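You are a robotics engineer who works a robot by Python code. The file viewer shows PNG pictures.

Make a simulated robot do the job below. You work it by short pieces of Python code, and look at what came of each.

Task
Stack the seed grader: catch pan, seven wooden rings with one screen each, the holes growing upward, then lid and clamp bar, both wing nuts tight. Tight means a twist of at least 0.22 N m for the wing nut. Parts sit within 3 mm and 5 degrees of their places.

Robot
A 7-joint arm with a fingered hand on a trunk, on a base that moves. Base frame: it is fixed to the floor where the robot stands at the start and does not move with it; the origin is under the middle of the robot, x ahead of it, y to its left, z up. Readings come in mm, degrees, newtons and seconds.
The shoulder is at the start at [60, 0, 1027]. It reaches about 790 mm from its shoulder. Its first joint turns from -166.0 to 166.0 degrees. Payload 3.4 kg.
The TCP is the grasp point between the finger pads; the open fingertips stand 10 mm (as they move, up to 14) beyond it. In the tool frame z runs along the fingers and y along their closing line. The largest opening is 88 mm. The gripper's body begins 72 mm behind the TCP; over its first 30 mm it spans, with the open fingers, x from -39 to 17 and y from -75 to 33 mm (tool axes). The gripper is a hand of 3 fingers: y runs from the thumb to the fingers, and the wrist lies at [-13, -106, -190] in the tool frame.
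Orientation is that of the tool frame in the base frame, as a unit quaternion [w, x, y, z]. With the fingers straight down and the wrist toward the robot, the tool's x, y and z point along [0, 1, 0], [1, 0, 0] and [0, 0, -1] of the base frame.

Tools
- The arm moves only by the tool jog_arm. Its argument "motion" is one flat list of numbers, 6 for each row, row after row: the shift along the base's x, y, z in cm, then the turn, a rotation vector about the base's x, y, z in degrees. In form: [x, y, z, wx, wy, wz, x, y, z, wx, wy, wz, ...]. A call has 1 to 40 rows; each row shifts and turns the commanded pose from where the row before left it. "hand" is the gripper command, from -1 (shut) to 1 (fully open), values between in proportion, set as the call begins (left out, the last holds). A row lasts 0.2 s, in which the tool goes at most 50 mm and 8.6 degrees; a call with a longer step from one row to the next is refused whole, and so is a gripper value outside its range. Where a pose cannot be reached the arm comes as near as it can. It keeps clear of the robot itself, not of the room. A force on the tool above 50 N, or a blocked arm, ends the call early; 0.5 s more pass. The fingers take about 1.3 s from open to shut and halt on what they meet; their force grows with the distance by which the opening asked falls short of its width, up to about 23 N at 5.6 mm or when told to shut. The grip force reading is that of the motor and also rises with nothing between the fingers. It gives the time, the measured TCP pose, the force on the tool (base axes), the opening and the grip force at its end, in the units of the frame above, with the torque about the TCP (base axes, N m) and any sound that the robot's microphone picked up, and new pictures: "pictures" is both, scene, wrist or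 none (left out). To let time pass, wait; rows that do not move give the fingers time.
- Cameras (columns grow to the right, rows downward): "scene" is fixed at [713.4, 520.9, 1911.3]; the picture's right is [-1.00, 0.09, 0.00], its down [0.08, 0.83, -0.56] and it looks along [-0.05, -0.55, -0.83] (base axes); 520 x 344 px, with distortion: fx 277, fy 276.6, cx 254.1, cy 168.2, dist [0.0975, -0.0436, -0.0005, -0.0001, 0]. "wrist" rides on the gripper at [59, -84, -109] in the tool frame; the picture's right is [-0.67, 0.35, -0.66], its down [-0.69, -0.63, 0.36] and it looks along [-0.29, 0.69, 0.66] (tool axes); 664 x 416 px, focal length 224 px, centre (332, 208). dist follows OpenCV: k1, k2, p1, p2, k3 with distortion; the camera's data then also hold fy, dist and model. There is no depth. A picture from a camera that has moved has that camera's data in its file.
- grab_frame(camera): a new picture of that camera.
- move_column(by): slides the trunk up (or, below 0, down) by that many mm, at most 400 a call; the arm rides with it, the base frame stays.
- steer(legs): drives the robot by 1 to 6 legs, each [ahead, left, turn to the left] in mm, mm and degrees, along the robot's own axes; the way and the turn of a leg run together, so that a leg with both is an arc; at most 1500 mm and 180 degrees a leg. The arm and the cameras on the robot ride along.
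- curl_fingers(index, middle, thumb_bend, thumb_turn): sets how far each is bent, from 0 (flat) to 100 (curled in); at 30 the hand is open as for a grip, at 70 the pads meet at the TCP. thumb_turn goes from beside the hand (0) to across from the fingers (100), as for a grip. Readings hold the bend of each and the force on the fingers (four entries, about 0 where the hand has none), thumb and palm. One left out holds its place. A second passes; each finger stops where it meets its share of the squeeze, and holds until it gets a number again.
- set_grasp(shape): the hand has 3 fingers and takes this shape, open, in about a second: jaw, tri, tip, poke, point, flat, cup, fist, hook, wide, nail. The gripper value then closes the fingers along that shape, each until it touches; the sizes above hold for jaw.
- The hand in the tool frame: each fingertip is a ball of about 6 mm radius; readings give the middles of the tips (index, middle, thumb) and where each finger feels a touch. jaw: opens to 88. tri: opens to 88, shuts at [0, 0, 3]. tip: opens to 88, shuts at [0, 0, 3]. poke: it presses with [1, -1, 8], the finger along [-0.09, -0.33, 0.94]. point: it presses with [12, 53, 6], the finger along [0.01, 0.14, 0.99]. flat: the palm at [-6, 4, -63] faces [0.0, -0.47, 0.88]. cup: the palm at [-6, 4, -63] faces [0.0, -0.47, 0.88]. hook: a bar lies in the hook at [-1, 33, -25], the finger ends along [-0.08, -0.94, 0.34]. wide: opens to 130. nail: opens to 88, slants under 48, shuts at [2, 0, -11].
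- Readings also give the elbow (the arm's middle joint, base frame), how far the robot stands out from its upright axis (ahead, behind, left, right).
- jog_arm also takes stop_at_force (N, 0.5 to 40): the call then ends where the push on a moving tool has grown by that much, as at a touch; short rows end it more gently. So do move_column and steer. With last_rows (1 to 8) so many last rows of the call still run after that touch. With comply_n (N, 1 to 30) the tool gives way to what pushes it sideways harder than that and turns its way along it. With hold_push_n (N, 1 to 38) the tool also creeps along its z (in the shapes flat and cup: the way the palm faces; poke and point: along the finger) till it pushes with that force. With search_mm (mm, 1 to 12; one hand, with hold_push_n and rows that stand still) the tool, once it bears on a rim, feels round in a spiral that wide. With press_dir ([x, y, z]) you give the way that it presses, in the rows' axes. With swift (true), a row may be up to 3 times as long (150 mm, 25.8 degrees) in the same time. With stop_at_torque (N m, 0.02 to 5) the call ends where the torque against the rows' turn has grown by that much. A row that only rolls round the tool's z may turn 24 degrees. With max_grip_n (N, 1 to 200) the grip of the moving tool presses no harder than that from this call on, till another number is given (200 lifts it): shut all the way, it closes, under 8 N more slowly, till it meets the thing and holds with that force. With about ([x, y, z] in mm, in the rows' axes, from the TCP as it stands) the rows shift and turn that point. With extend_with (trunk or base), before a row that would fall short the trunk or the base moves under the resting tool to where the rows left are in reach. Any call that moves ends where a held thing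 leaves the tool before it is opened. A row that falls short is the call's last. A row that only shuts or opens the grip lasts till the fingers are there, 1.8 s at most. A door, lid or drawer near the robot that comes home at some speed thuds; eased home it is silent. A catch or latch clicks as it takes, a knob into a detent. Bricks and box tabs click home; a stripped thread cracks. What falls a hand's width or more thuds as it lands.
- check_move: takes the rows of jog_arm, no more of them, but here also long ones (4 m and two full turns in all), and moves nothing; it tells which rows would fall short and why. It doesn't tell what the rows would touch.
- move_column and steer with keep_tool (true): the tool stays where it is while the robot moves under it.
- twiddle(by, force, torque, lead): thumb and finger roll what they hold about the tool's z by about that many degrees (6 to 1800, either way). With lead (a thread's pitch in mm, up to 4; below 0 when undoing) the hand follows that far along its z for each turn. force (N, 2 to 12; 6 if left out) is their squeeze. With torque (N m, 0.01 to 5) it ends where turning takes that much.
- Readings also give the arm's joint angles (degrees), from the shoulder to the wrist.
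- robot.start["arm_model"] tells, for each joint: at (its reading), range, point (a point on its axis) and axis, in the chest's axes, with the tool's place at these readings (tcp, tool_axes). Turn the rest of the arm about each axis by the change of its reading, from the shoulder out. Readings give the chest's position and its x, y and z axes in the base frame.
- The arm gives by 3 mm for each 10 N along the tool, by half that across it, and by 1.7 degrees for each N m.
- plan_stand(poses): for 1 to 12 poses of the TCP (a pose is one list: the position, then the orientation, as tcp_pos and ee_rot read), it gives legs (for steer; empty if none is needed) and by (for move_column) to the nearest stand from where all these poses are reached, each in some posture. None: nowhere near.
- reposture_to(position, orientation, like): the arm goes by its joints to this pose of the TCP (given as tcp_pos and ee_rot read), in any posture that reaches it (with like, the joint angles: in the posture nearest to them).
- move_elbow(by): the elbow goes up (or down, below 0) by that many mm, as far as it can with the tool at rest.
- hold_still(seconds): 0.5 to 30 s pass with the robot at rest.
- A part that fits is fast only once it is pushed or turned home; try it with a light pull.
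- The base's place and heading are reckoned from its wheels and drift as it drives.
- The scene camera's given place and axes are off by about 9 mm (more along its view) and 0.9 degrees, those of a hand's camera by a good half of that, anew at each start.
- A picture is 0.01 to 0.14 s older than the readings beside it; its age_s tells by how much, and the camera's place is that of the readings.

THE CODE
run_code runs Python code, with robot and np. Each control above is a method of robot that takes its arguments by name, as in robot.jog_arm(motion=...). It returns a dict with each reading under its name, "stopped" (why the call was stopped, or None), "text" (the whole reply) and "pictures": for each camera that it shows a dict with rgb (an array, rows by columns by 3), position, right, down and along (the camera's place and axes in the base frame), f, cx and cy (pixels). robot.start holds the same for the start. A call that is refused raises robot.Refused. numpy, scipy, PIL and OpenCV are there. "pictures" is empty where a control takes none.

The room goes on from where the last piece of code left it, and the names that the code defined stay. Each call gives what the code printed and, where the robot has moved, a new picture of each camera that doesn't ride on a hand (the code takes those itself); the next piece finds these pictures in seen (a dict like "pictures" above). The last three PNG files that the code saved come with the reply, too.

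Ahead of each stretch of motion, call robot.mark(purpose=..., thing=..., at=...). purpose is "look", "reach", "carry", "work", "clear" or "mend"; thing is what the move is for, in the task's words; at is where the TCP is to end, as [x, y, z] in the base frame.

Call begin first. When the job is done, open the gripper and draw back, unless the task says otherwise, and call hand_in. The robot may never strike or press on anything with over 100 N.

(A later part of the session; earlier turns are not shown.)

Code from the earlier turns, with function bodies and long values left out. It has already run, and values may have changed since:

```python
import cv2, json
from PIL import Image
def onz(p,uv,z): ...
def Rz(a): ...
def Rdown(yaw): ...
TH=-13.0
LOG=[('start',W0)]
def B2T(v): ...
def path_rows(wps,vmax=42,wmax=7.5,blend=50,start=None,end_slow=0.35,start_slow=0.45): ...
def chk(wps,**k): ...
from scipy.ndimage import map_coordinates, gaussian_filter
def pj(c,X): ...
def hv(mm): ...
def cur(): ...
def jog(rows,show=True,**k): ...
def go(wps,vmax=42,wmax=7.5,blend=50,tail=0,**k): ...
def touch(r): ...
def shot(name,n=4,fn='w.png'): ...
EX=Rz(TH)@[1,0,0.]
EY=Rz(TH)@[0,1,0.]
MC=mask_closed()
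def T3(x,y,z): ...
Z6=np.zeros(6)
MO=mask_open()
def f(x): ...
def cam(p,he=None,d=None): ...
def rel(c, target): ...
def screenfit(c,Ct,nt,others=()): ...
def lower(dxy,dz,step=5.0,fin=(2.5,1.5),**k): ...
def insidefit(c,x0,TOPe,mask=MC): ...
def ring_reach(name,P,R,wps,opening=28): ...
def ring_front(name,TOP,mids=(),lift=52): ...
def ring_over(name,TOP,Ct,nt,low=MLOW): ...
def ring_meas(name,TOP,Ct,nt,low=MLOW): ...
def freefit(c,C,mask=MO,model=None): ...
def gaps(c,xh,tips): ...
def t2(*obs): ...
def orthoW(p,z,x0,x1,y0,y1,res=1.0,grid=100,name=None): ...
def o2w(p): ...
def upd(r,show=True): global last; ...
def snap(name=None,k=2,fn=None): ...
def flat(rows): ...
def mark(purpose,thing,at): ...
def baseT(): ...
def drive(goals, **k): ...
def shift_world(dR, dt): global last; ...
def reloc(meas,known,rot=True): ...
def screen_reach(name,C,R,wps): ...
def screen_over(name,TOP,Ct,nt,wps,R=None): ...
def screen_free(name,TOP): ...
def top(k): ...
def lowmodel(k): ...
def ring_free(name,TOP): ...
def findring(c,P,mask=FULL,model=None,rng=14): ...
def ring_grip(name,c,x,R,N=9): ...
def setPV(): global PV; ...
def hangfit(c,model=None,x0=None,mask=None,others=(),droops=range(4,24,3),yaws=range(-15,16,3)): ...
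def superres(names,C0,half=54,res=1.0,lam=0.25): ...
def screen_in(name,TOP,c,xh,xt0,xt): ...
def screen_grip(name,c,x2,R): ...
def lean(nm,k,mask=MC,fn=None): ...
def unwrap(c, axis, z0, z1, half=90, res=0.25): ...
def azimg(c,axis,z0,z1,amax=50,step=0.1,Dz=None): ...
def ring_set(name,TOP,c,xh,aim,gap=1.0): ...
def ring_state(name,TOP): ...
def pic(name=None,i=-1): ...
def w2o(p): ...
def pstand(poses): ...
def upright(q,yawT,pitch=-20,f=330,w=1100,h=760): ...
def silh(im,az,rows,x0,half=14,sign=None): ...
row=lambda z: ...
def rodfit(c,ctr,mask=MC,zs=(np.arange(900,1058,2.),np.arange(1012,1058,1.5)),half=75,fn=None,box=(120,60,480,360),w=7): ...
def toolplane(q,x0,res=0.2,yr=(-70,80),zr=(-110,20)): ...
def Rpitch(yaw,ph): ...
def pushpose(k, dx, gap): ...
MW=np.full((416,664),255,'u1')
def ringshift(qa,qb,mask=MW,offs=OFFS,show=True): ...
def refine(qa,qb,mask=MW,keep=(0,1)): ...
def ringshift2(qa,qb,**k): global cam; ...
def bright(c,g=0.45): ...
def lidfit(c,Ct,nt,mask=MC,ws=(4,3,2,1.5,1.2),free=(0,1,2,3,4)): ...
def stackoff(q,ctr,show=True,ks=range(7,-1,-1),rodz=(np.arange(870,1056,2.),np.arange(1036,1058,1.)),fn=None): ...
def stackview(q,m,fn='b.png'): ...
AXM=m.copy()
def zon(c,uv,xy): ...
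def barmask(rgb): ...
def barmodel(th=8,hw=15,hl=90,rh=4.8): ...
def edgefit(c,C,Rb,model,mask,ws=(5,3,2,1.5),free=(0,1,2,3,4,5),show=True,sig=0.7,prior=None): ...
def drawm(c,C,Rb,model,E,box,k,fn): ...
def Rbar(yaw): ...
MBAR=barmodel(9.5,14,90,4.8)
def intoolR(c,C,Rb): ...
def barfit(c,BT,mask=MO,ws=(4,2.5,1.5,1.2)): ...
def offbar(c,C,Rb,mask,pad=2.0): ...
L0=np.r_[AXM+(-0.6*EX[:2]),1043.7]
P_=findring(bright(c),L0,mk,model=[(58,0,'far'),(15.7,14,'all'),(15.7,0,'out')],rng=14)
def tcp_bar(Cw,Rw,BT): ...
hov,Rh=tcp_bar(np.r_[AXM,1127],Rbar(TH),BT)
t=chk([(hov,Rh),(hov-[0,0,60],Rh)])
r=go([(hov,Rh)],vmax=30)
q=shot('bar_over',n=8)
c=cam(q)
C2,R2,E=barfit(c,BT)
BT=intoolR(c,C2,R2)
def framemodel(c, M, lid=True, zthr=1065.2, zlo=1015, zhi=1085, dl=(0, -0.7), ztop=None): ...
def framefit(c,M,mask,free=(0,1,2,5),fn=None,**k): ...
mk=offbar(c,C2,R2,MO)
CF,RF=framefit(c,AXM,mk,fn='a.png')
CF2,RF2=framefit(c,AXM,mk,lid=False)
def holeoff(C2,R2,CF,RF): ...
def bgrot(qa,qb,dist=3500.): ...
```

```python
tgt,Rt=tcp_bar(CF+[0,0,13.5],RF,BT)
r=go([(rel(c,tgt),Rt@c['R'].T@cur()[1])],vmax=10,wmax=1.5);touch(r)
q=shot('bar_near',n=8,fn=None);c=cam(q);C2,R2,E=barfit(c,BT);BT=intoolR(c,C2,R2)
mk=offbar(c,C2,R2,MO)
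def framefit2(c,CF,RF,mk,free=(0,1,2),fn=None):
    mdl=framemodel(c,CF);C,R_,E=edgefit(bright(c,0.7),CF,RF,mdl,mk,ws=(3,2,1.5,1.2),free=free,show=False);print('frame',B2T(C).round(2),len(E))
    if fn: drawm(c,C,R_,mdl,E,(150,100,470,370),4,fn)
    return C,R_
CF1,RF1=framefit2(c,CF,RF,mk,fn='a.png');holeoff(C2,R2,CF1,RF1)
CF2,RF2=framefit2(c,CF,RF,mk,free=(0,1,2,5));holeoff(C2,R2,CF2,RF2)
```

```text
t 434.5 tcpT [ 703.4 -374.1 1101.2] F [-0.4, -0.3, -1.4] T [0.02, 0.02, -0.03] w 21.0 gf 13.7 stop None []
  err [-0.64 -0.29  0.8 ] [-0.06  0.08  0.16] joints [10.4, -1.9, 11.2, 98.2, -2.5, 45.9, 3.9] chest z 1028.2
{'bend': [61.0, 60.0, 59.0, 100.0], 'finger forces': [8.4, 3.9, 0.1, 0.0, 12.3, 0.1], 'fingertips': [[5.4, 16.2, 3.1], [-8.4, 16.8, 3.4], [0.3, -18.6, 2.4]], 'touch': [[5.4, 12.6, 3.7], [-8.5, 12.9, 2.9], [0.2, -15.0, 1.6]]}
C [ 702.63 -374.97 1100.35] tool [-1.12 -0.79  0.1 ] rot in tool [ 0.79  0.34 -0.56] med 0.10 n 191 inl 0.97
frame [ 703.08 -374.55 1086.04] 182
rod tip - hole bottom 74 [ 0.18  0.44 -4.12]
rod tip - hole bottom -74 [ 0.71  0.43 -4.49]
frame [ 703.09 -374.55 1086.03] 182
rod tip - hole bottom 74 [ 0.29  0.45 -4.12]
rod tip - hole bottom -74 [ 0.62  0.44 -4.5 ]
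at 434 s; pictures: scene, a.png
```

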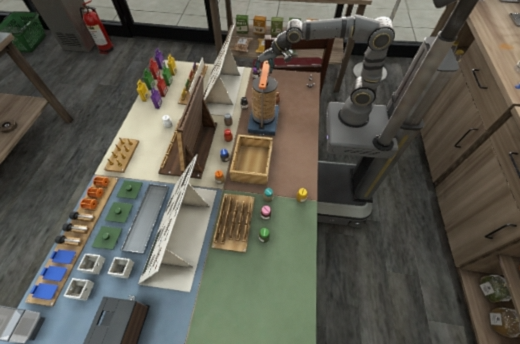

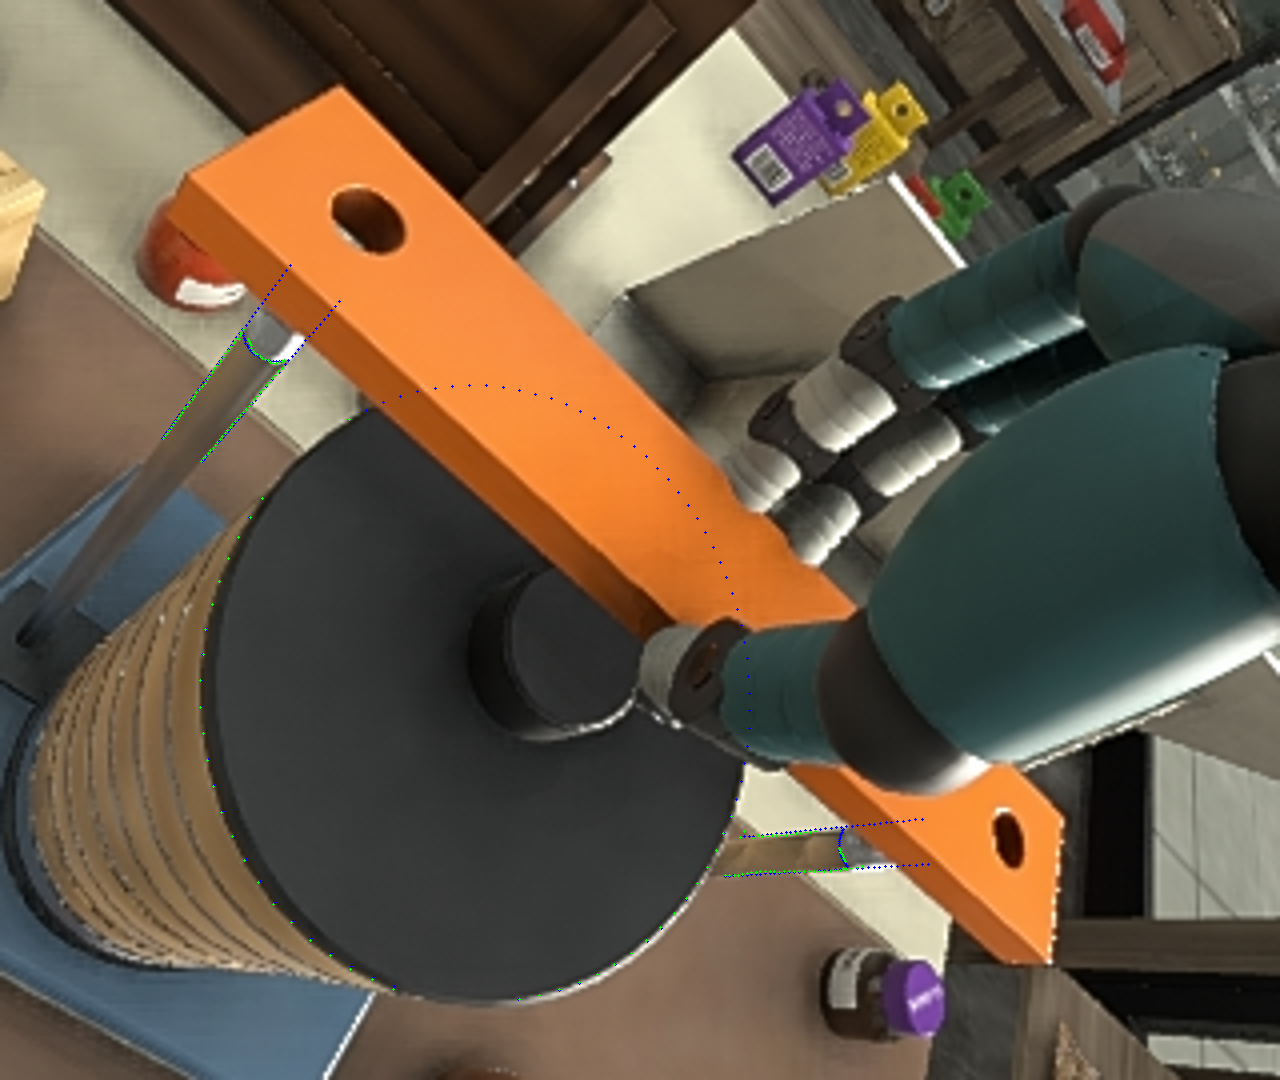

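```python
d=0.45*EX+0.45*EY
rows=[np.r_[d[:2]/10,-0.15,0,0,0]]+[np.r_[0,0,-s/10,0,0,0] for s in (2,2,2.5,4,5,5,5,4,2.2,1.4)]
r=jog(rows,stop_at_force=4.5);touch(r)
q=shot('bar_set',n=8);c=cam(q);C2,R2,E=barfit(c,BT);BT=intoolR(c,C2,R2)
```

```text
t 437.6 tcpT [ 703.4 -373.7 1067.9] F [0.0, -0.3, 0.4] T [0.0, -0.05, 0.04] w 21.2 gf 13.4 stop stopped in row 11: the force on the tool changed by as much as was asked; the commanded pose now lies on the row's line, as far along as the tool got []
{'bend': [61.0, 60.0, 59.0, 100.0], 'finger forces': [9.5, 4.4, 0.1, 0.0, 13.9, 0.0], 'fingertips': [[5.4, 16.2, 3.1], [-8.4, 16.8, 3.4], [-0.4, -17.7, 2.1]], 'touch': [[4.8, 12.4, 2.9], [-9.9, 13.8, 3.0], [0.3, -15.1, 2.5]]}
C [ 702.33 -374.14 1068.01] tool [-0.72 -0.66 -0.05] rot in tool [ 0.92  0.35 -0.03] med 0.10 n 189 inl 0.91
at 438 s; pictures: scene, w.png
```

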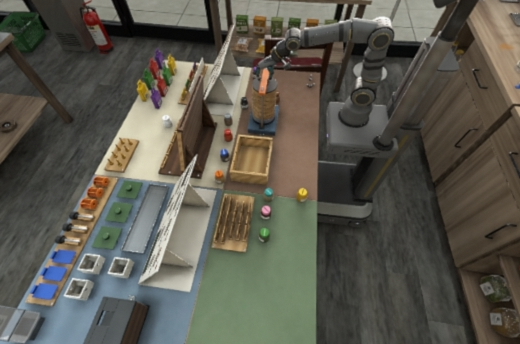

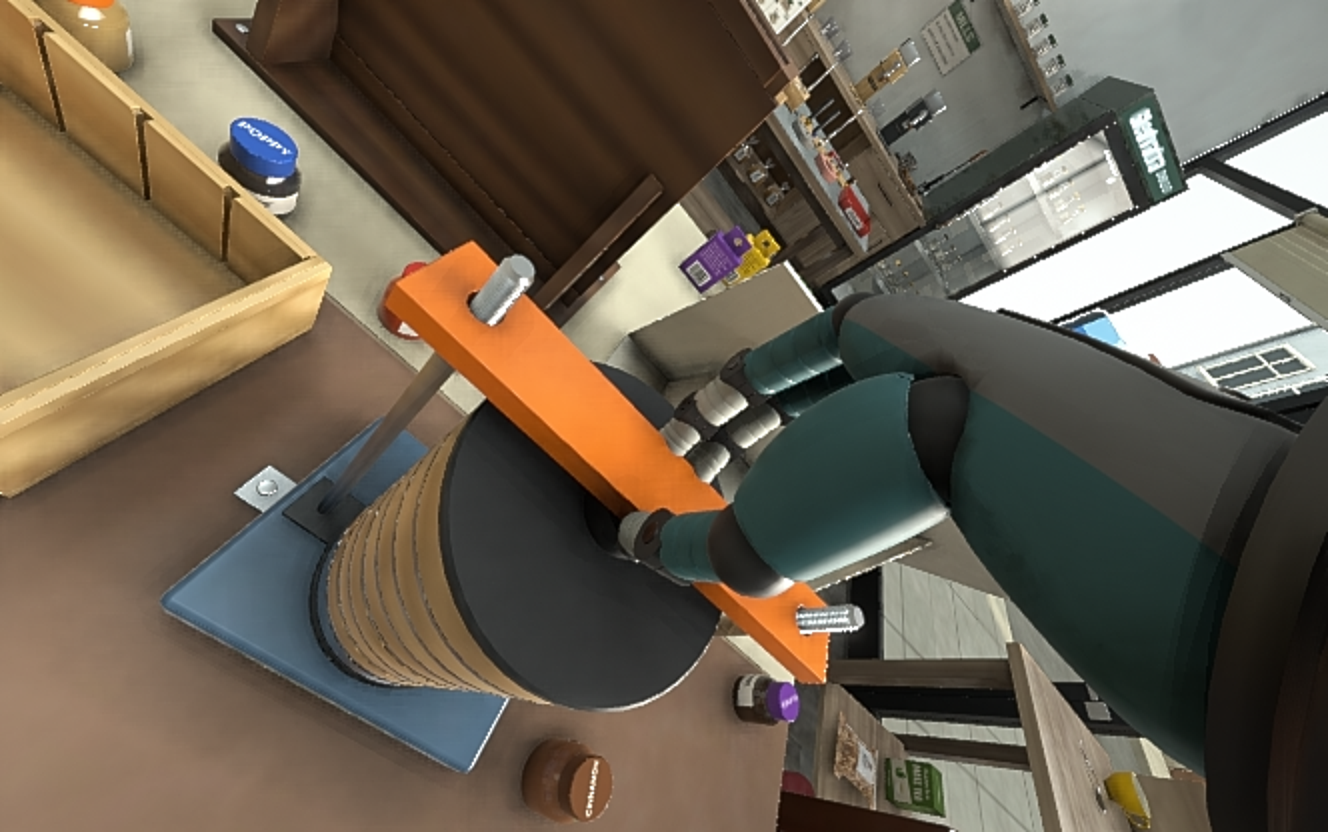

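```python
mark('clear','clamp bar',cur()[0]+[0,0,45])
r=jog([Z6],hand=hv(44));touch(r)
q=shot('bar_free',n=8,fn=None);c=cam(q);C2,R2,E=edgefit(c,C2,R2,MBAR,MO,ws=(3,2,1.5,1.2));BARC_=C2.copy();BARR_=R2.copy()
print('bar tilt',np.degrees(np.arcsin(R2[2,:2])))
a=Image.fromarray(pic('7 mm screen (green)_hover')['rgb']).crop((320,330,400,416)).resize((800,860),Image.BICUBIC)
b=Image.fromarray(pic('7 mm screen (green)_grip',0)['rgb']);b.resize((1328,832),Image.BICUBIC).save('b.png')
a2=Image.fromarray(pic('side1')['rgb']).crop((20,335,110,405)).resize((900,700),Image.BICUBIC)
im=Image.new('RGB',(1700,860));im.paste(a,(0,0));im.paste(a2,(800,0));im.save('a.png')
for i,(nm,q_) in enumerate(LOG):
    c_=cam(q_);u=[pj(c_,T3(468,y,810)) for y in (-682,-750)];d=np.linalg.norm(c_['position']-T3(468,-715,810))
    vis=[(0<a[0]<664 and 0<a[1]<416 and MO[int(a[1]),int(a[0])]>0) for a in u]
    if any(vis) and d<420: print(i,nm,np.round(u).tolist(),round(d))
```

```text
t 438.9 tcpT [ 703.4 -373.9 1067.6] F [0.4, -0.3, 0.5] T [0.0, -0.02, 0.0] w 43.8 gf 0.0 stop None []
{'bend': [49.0, 50.0, 52.0, 100.0], 'finger forces': [0.0, 0.1, 0.0, 0.0, 0.0, 0.0], 'fingertips': [[4.3, 27.9, 3.8], [-9.3, 27.8, 2.8], [0.0, -29.3, 1.8]]}
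C [ 702.43 -373.93 1068.1 ] tool [-0.39 -0.59 -0.27] rot in tool [ 0.73  0.33 -0.06] med 0.11 n 188 inl 0.89
bar tilt [-0.15  0.1 ]
93 side1 [[70.0, 372.0], [75.0, 450.0]] 389
94 7 mm screen (green)_hover [[357.0, 381.0], [406.0, 438.0]] 233
95 7 mm screen (green)_grip [[404.0, 395.0], [459.0, 461.0]] 211
96 7 mm screen (green)_grip [[404.0, 395.0], [459.0, 461.0]] 211
at 439 s; pictures: scene, b.png, a.png
```

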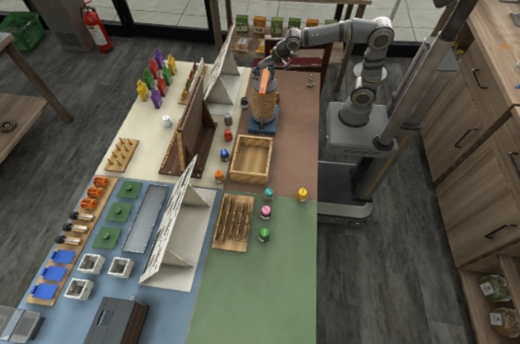

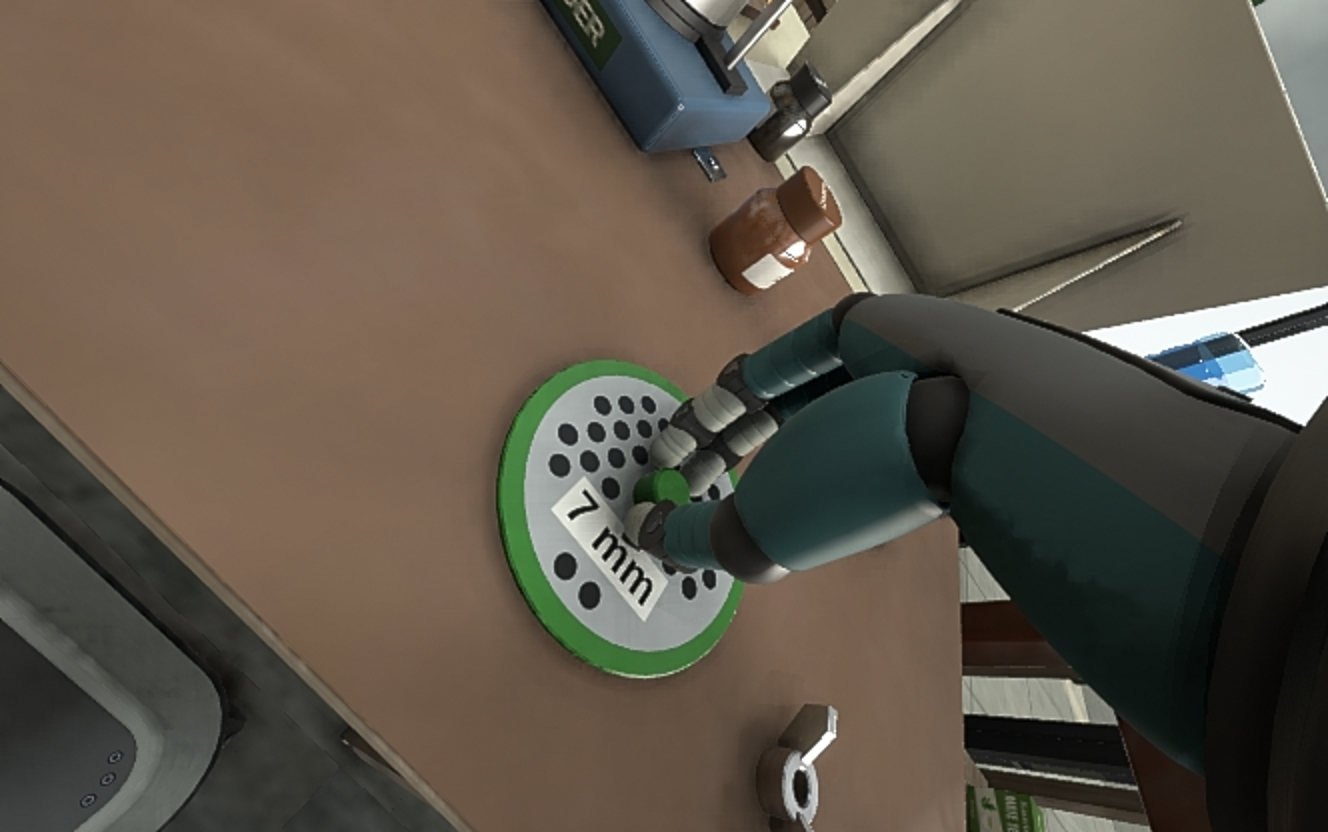

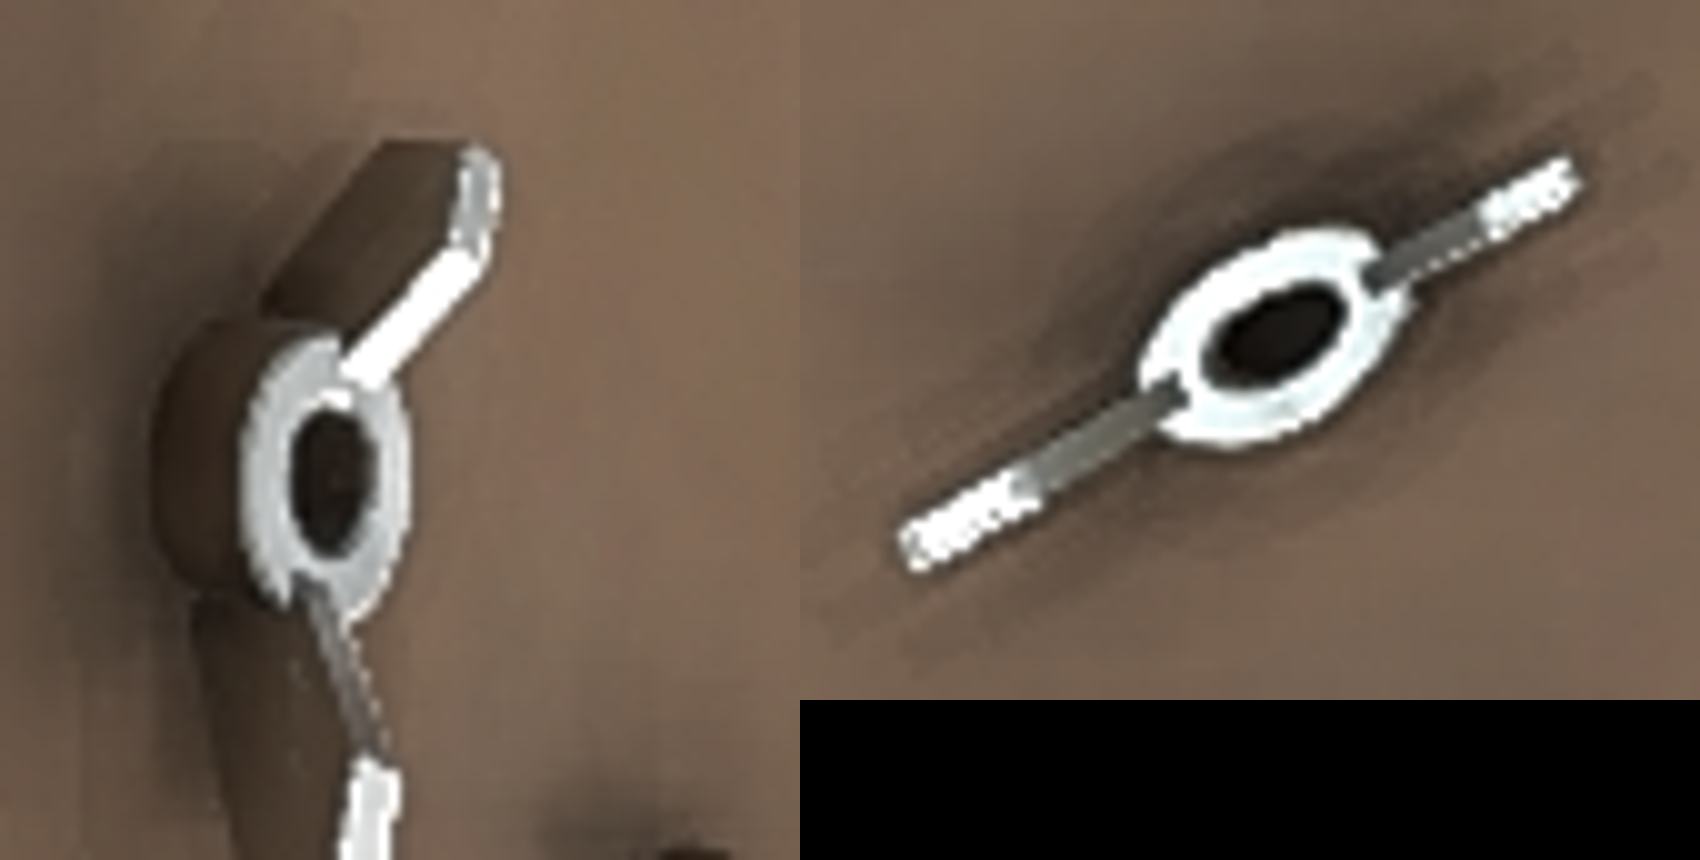

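```python
c94,c95,c93=cam(LOG[94][1]),cam(LOG[95][1]),cam(LOG[93][1])
def U94(x,y): return np.array([320+x/10-.5,330+y/10-.5])
def U93(x,y): return np.array([20+(x-800)/10-.5,335+y/10-.5])
def tri2(cs,us):
    A=np.zeros((3,3));b=np.zeros(3)
    for c,u in zip(cs,us):
        v=np.r_[(u[0]-c['cx'])/c['f'],(u[1]-c['cy'])/c['f'],1]@np.array([c['right'],c['down'],c['along']]);v/=np.linalg.norm(v);M_=np.eye(3)-np.outer(v,v);A+=M_;b+=M_@c['position']
    return np.linalg.solve(A,b)
pts={'hole':((333,482),(1273,336)),'wing tip top':((480,148),(1572,168)),'wing top inner':((466,258),(1488,220)),'wing root':((345,395),(1370,282)),'near wing top inner':((372,762),(1025,490))}
for k,(a,b) in pts.items(): print(k,B2T(tri2([c94,c93],[U94(*a),U93(*b)])).round(1))
# wrist range over the rods
RODS={'L':CF1+RF1@[74,0,0],'R':CF1+RF1@[-74,0,0]};print({k:B2T(v) for k,v in RODS.items()})
for k,P in RODS.items():
    for y0,y1 in ((100,-110),(130,-140)):
        g=np.r_[P[:2],1100]
        rows=path_rows([(g+[0,0,30],Rdown(TH+y0*.5)),(g,Rdown(TH+y0))],vmax=120,wmax=40)+[np.r_[0,0,0,0,0,(y1-y0)/12]]*12
        print(k,y0,y1,len(rows),robot.check_move(motion=flat(rows))['text'][:420])
```

```text
hole [ 466.5 -676.5  810.9]
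wing tip top [ 488.  -670.6  819.7]
wing top inner [ 481.5 -672.9  819.5]
wing root [ 472.4 -675.3  809.9]
near wing top inner [ 452.2 -680.8  818.8]
{'L': array([ 704.91, -300.58, 1086.04]), 'R': array([ 701.25, -448.53, 1086.04])}
L 100 -110 17 would fall short: row 17 (row 17: joint 6 at its end (1 is at the shoulder); short by 1.0 mm and 7.0 degrees; the last pose is in reach with the trunk moved by 50.0 mm; with extend_with the robot looks for a place from which the rows are in reach)
fingertips at the last pose, as now bent (base frame): [[515.0, -528.0, 1096.0], [503.0, -521.0, 1097.0], [541.0, -477.0, 1098.0]]
L 130 -140 17 would fall short: row 5, 6, 16, 17 (row 5: joint 6 at its end (1 is at the shoulder); short by 6.0 mm and 14.0 degrees; no clear posture reaches the last pose from here; it does with the base 141.0 mm ahead and 141.0 to the left; it does with the tool turned by [14.0, -26.0, 0.0] degrees about the base axes; with extend_with the robot looks for a place from which the rows are in reach)
fingertips at the last pose, as
R 100 -110 17 every row is in reach
fingertips at the last pose, as now bent (base frame): [[481.0, -672.0, 1096.0], [469.0, -665.0, 1097.0], [507.0, -621.0, 1098.0]]
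R 130 -140 17 would fall short: row 4, 5, 6, 17 (row 4: joint 6 at its end (1 is at the shoulder); short by 9.0 mm and 20.0 degrees; no clear posture reaches the last pose from here; it does with the base 100.0 mm ahead and 0.0 to the left; it does with the tool turned by [14.0, -26.0, 0.0] degrees about the base axes; with extend_with the robot looks for a place from which the rows are in reach)
fingertips at the last pose, as no
at 439 s; pictures: scene
```

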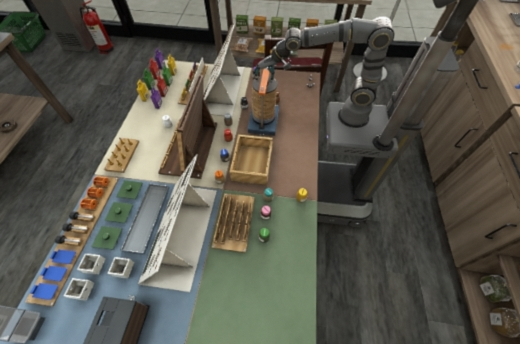

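```python
Mn=np.r_[CF1[:2],0];Mk=np.r_[AXM,0]
reloc([Mn,Mn+Rz(-0.92)@(100*EY)],[Mk,Mk+100*EY])
dR=Rz(0.92);fx=lambda p:dR@(np.array(p)-Mn)+Mk
RODS={k:np.r_[fx(v)[:2],1087.3] for k,v in RODS.items()};print({k:B2T(v) for k,v in RODS.items()})
N2=T3(466.5,-741,810.3)
p0,R0=cur();RN=Rdown(TH)
hov=N2+[0,0,42]
wps=[(p0+[0,0,42],R0),(T3(590,-450,1085),RN),(hov+[0,0,60],RN),(hov,RN)]
t=chk(wps+[(hov-[0,0,42],RN)]);assert 'every row' in t
mark('reach','wing nut 1',N2)
r=go(wps,blend=35,hand=hv(36));touch(r)
q=shot('nut1_hover',n=8);c=cam(q)
```

```text
reloc [-1.28  0.38] turn 0.92 res [[0.0, 0.0], [0.0, -0.0]]
{'L': array([ 703.19, -300.48, 1087.3 ]), 'R': array([ 701.91, -448.47, 1087.3 ])}
17 rows: every row is in reach
fingertips at the last pose, as now bent (base frame): [[225.0, -880.0, 806.0], [222.0, -894.0, 807.0], [169.0, -872.0, 808.0]]
t 443.3 tcpT [ 466.8 -742.2  852.9] F [0.5, 0.5, -0.5] T [0.02, -0.02, 0.0] w 34.9 gf 0.1 stop None []
  err [ 0.03 -1.24  0.6 ] [ 0.21 -0.27 -0.11] joints [33.6, 34.6, -47.6, 112.3, 76.3, 62.9, -123.9] chest z 1027.7
{'bend': [54.0, 54.0, 54.0, 100.0], 'finger forces': [0.0, 0.0, 0.1, 0.0, 0.0, 0.0], 'fingertips': [[5.0, 24.0, 3.3], [-9.7, 24.2, 2.8], [0.1, -25.2, 2.6]]}
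at 443 s; pictures: scene, w.png
```

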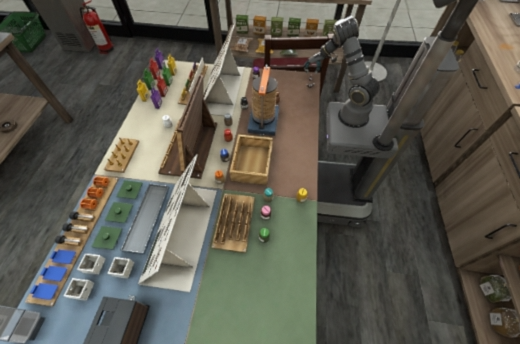

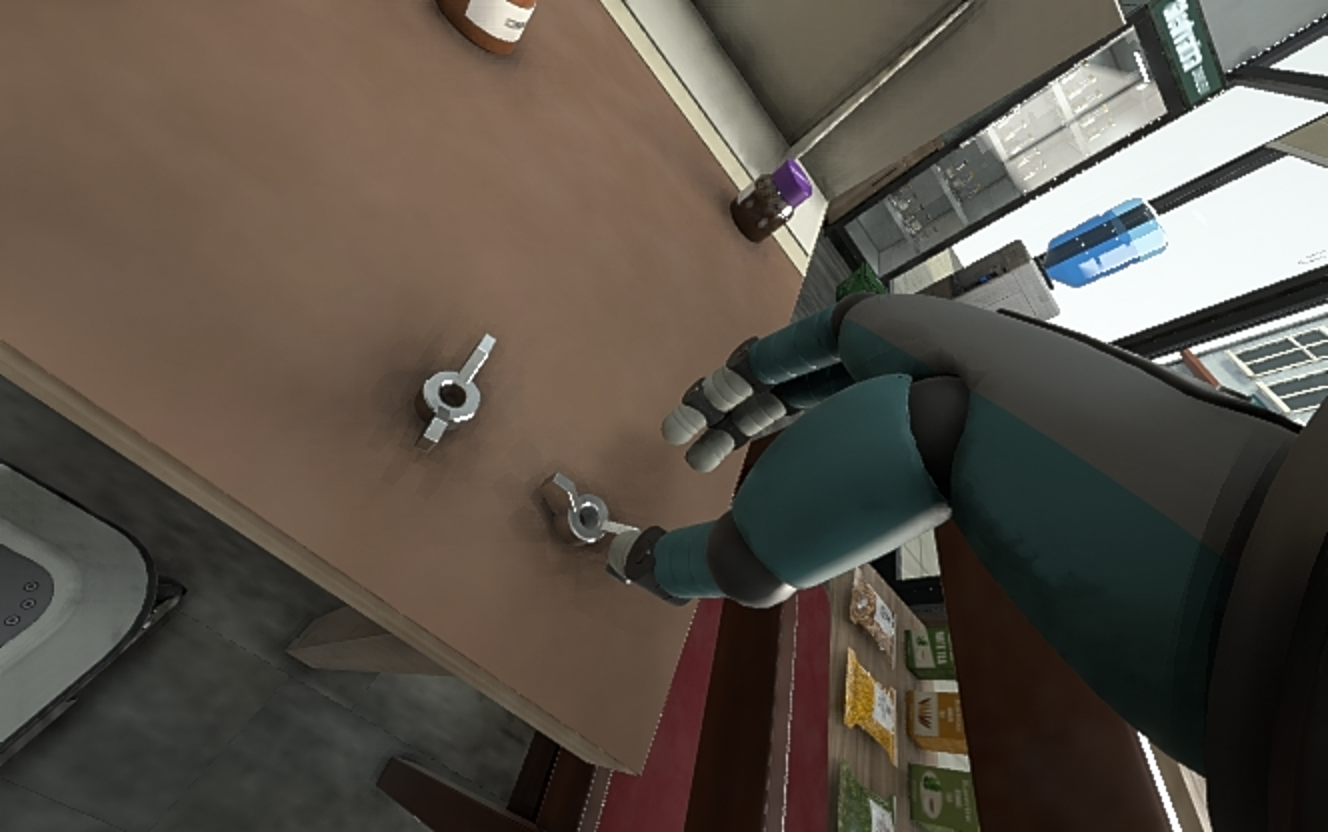

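```python
def nutmodel(rh=8.5,ri=4.3,t=1.6,r0=6,r1=15,r2=22,h=9):
    P=[];T=[]
    for a in np.radians(np.arange(0,360,8)):
        if abs(np.sin(a))>.3: P.append([rh*np.cos(a),rh*np.sin(a),0]);T.append([-np.sin(a),np.cos(a),0])
    for a in np.radians(np.arange(0,360,12)): P.append([ri*np.cos(a),ri*np.sin(a),0]);T.append([-np.sin(a),np.cos(a),0])
    def line(a,b,n):
        a,b=np.array(a,float),np.array(b,float)
        for s in np.linspace(.12,.88,n): P.append(a+s*(b-a));T.append((b-a)/np.linalg.norm(b-a))
    for sx in (1,-1):
        for sy in (1,-1):
            line((sx*(r0+3),sy*t,h*3/(r1-r0)),(sx*r1,sy*t,h),6);line((sx*r1,sy*t,h),(sx*r2,sy*t,h),6)
        line((sx*r2,t,h),(sx*r2,-t,h),4)
    return np.array(P),np.array(T)
MNUT=nutmodel()
def Rnut(a): return Rz(TH+a)   # wings along x' turned by a
def nutyaw(R_): v=B2T(R_[:,0]);return np.degrees(np.arctan2(v[1],v[0]))
def nutfind(c,C0,a0,mask,da=range(-24,25,4),dxy=range(-4,5,1),model=None,R0=None):
    model=model or MNUT;img=gaussian_filter(c['rgb'].astype(float),(0.7,0.7,0));G=np.sqrt((np.gradient(img,axis=0)**2+np.gradient(img,axis=1)**2).sum(2))**.6*(mask>0)
    best=[]
    for a in da:
        R_=Rnut(a0+a) if R0 is None else R0@Rz(a);X=model[0]@R_.T
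        for dx in dxy:
            for dy in dxy:
                C=C0+[dx,dy,0];u=pj(c,C+X);best.append((map_coordinates(G,[u[:,1],u[:,0]],order=1).mean(),a,dx,dy))
    _,a,dx,dy=max(best);return C0+[dx,dy,0],(Rnut(a0+a) if R0 is None else R0@Rz(a))
ims=[]
NUT={}
for k,uv,a0 in (('far',(588,516),95),('near',(452,396),14)):
    C0=onz(c,np.array([uv])/2-.25,810.5)[0];C0,R0_=nutfind(c,C0,a0,MO)
    C,R_,E=edgefit(c,C0,R0_,MNUT,MO,ws=(1.5,1.2,1.0),free=(0,1,5),sig=.5);print('yaw',nutyaw(R_));NUT[k]=(C,R_)
    C_,R2_,E=edgefit(c,C,R_,MNUT,MO,ws=(1.2,1.0),free=(0,1,2,5),sig=.5)
    u=pj(c,C).astype(int);drawm(c,C,R_,MNUT,E,(u[0]-36,u[1]-36,u[0]+36,u[1]+36),10,'a.png');ims.append(np.array(Image.open('a.png')))
Image.fromarray(np.hstack(ims)).save('a.png')
```

```text
C [ 464.63 -740.4   810.5 ] tool [ 0.97 -2.22 42.17] rot in tool  med 0.21 n 91 inl 0.82
yaw 95.99439465729988
C [ 462.3  -738.88  814.62] tool [ 2.5  -4.54 38.05] rot in tool  med 0.20 n 91 inl 0.87
C [ 465.71 -676.6   810.5 ] tool [64.76 -1.24 42.41] rot in tool  med 0.32 n 119 inl 0.68
yaw 13.51129252878938
C [ 463.37 -676.85  814.16] tool [64.53 -3.57 38.74] rot in tool  med 0.27 n 116 inl 0.78
at 443 s; pictures: a.png
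```

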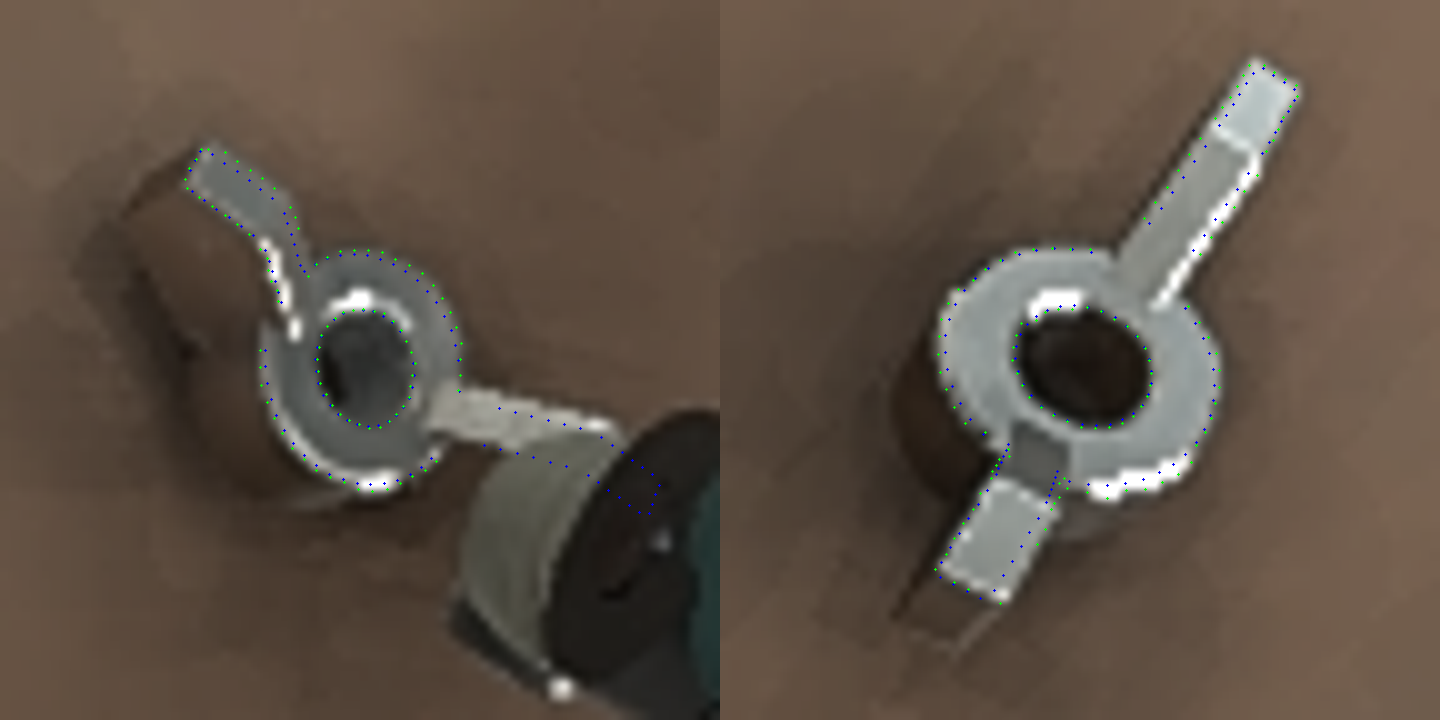

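```python
MNUT=nutmodel(rh=8.8,ri=4.25,t=2.0,r0=6,r1=15.3,r2=22.2,h=9.2)
for k in NUT:
    C,R_,E=edgefit(c,*NUT[k],MNUT,MO,ws=(1.2,1.0),free=(0,1,5),sig=.5);NUT[k]=(C,R_);print(nutyaw(R_))
    edgefit(c,C,R_,MNUT,MO,ws=(1.2,1.0),free=(0,1,2,5),sig=.5)
C,R_=NUT['far'];RN=Rdown(TH+nutyaw(R_)-90)
g=rel(c,np.r_[C[:2],810.6]+RN@[1.7,0.3,0])
r=go([(g,RN)],vmax=16);touch(r)
q=shot('nut1_down',n=6,fn=None);c=cam(q)
C0,R0_=nutfind(c,C,nutyaw(R_),MO,da=(0,),dxy=range(-3,4))
C,R_,E=edgefit(c,C0,R0_,MNUT,MO,ws=(1.5,1.2,1.0),free=(0,1,5),sig=.5)
u=pj(c,C).astype(int);drawm(c,C,R_,MNUT,E,(u[0]-50,u[1]-50,u[0]+50,u[1]+50),10,'a.png')
```

```text
C [ 464.71 -740.47  810.5 ] tool [ 0.9  -2.13 42.17] rot in tool  med 0.12 n 95 inl 0.96
95.39547534705297
C [ 464.36 -740.25  811.13] tool [ 1.12 -2.48 41.55] rot in tool  med 0.12 n 94 inl 0.97
C [ 465.58 -676.72  810.5 ] tool [64.65 -1.37 42.41] rot in tool  med 0.17 n 122 inl 0.93
14.365653742051848
C [ 465.05 -676.78  811.38] tool [64.59 -1.9  41.52] rot in tool  med 0.12 n 122 inl 0.94
t 445.1 tcpT [ 464.4 -738.7  810.2] F [0.3, 0.0, -0.3] T [-0.01, -0.01, -0.01] w 34.9 gf 0.2 stop None []
  err [-0.39  0.07 -0.23] [-0.16  0.01  0.02] joints [37.1, 42.2, -44.0, 110.8, 80.6, 64.7, -133.4] chest z 1028.3
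{'bend': [54.0, 54.0, 54.0, 100.0], 'finger forces': [0.0, 0.0, 0.0, 0.0, 0.0, 0.0], 'fingertips': [[5.0, 24.0, 3.3], [-9.7, 24.2, 2.8], [0.1, -25.2, 2.6]]}
C [ 465.85 -741.67  810.5 ] tool [-3.12  0.9  -0.06] rot in tool  med 0.20 n 71 inl 0.86
at 445 s; pictures: scene, a.png
```

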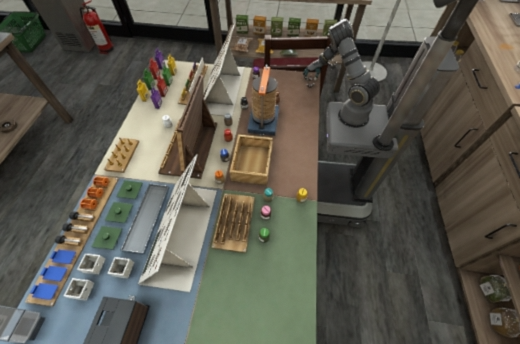

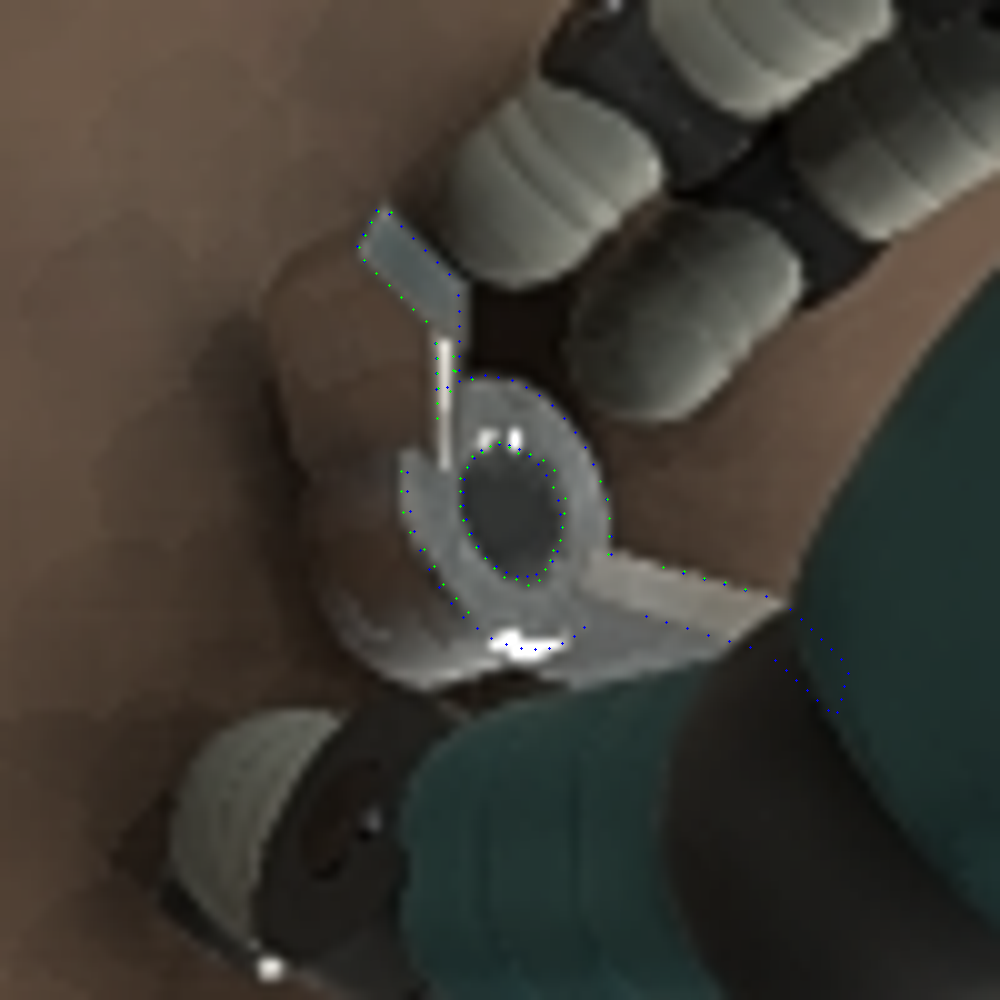

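```python
r=jog([Z6]*5,hand=-1,max_grip_n=11);touch(r)
q=shot('nut1_grip',n=6,fn=None);c=cam(q)
C0,R0_=nutfind(c,C,nutyaw(R_),MC,da=(-6,-3,0,3,6),dxy=range(-3,4))
C,R_,E=edgefit(c,C0,R0_,MNUT,MC,ws=(1.5,1.2,1.0),free=(0,1,5),sig=.5)
u=pj(c,C).astype(int);drawm(c,C,R_,MNUT,E,(u[0]-50,u[1]-50,u[0]+50,u[1]+50),10,'a.png')
NT=intoolR(c,C,R_);print(NT[0])
assert min(r['finger forces'][k] for k in(0,1,4))>1
def rodpose(k,yaw,h,NT):
    R=Rdown(TH+yaw);return RODS[k]+[0,0,10+h]-R@NT[0],R
p0,R0=cur();hov,Rh=rodpose('L',85,16,NT)
wps=[(p0+[0,0,50],R0),(T3(560,-520,1090),Rdown(TH+40)),(T3(660,-350,1135),Rdown(TH+72)),(hov,Rh)]
t=chk(wps+[(hov-[0,0,18],Rh)]);assert 'every row' in t
mark('carry','wing nut 1',hov-[0,0,17])
r=go(wps,vmax=38,blend=40);touch(r)
q=shot('nut1_over',n=8);c=cam(q)
```

```text
t 447.1 tcpT [ 464.6 -738.7  809.8] F [0.9, -0.6, 1.9] T [0.0, -0.05, 0.0] w 11.1 gf 11.3 stop None []
{'bend': [66.0, 64.0, 66.0, 100.0], 'finger forces': [5.8, 7.1, 0.1, 0.0, 11.8, 0.0], 'fingertips': [[5.3, 10.8, 2.9], [-9.4, 11.9, 2.8], [0.4, -10.5, 1.4]], 'touch': [[2.9, 7.8, 3.3], [-6.3, 8.9, 3.7], [0.1, -7.3, 2.7]]}
C [ 468.1 -742.   810.5] tool [-3.61  3.06 -0.31] rot in tool  med 0.09 n 10 inl 1.00
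[-3.61  3.06 -0.31]
18 rows: every row is in reach
fingertips at the last pose, as now bent (base frame): [[519.0, -492.0, 1091.0], [533.0, -495.0, 1091.0], [516.0, -514.0, 1092.0]]
t 452.0 tcpT [ 698.7 -303.1 1113.1] F [0.5, 0.7, 0.0] T [-0.02, -0.03, 0.04] w 9.8 gf 8.2 stop None []
  err [-0.6   0.23  0.11] [ 0.23 -0.04  0.08] joints [-12.5, 25.6, -23.9, 62.7, 47.5, 94.6, -90.1] chest z 1027.1
{'bend': [67.0, 64.0, 66.0, 100.0], 'finger forces': [2.3, 5.5, 0.0, 0.0, 7.1, 0.0], 'fingertips': [[4.8, 10.1, 2.4], [-9.7, 13.1, 3.0], [0.5, -11.4, 3.1]], 'touch': [[2.0, 6.8, 2.7], [-9.4, 9.0, 3.3], [-2.8, -6.8, 2.7]]}
at 452 s; pictures: scene, a.png, w.png
```

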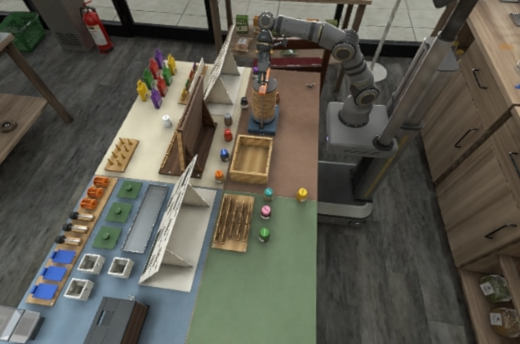

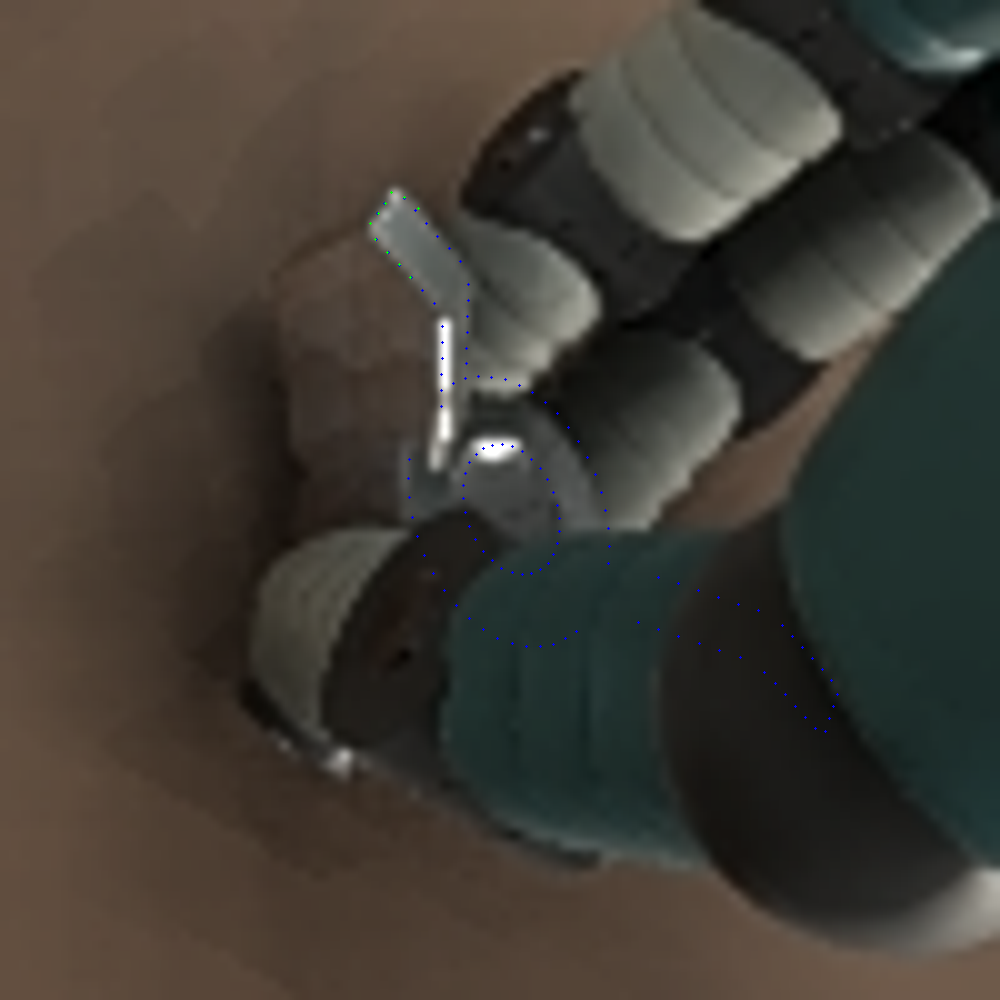

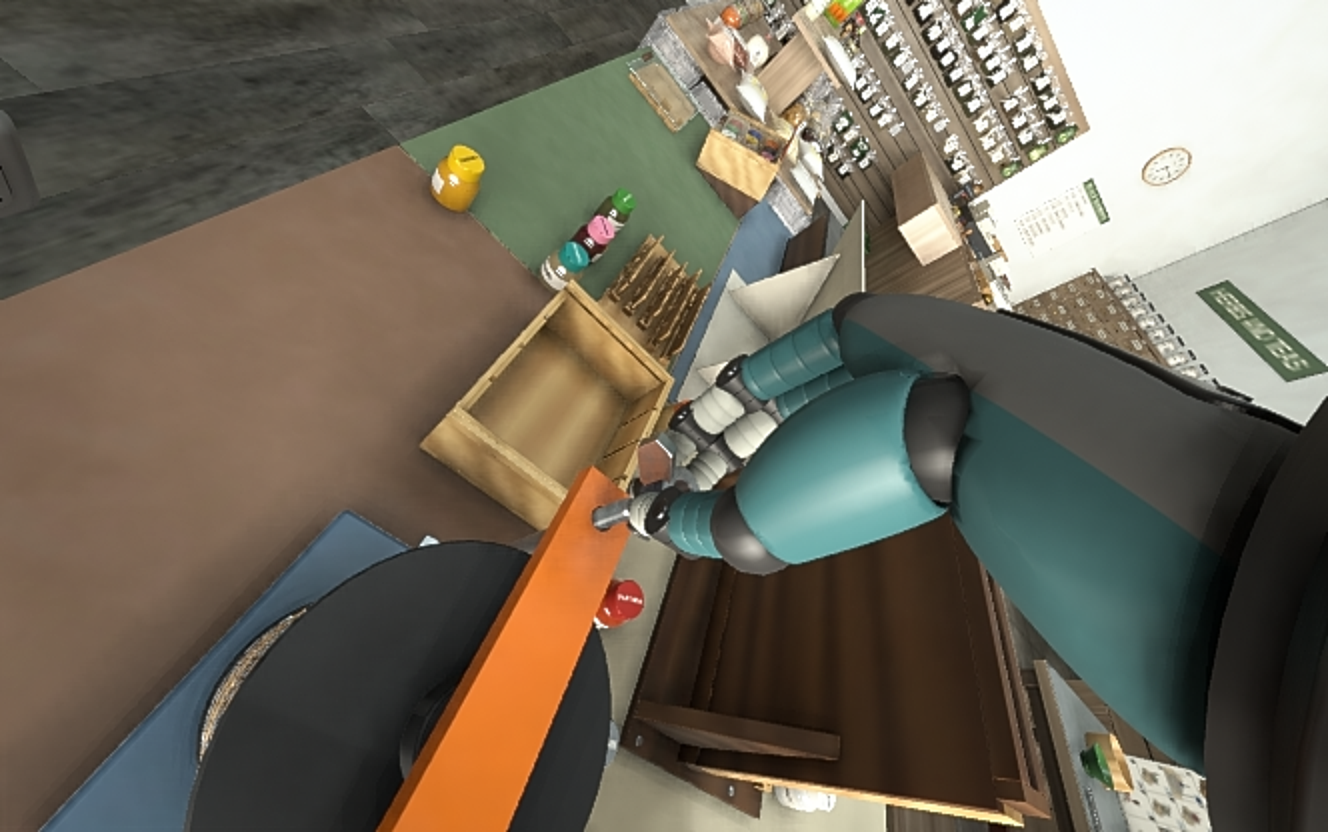

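```python
box=(285,195,385,295)
Image.fromarray(q['rgb']).crop(box).resize((1100,1100),Image.BICUBIC).save('a.png')
im=bright(cam(pic('nut1_grip')),0.6)['rgb'].astype('u1')
Image.fromarray(im).crop(box).resize((1100,1100),Image.BICUBIC).save('b.png')
```

```text
at 452 s; pictures: a.png, b.png
```

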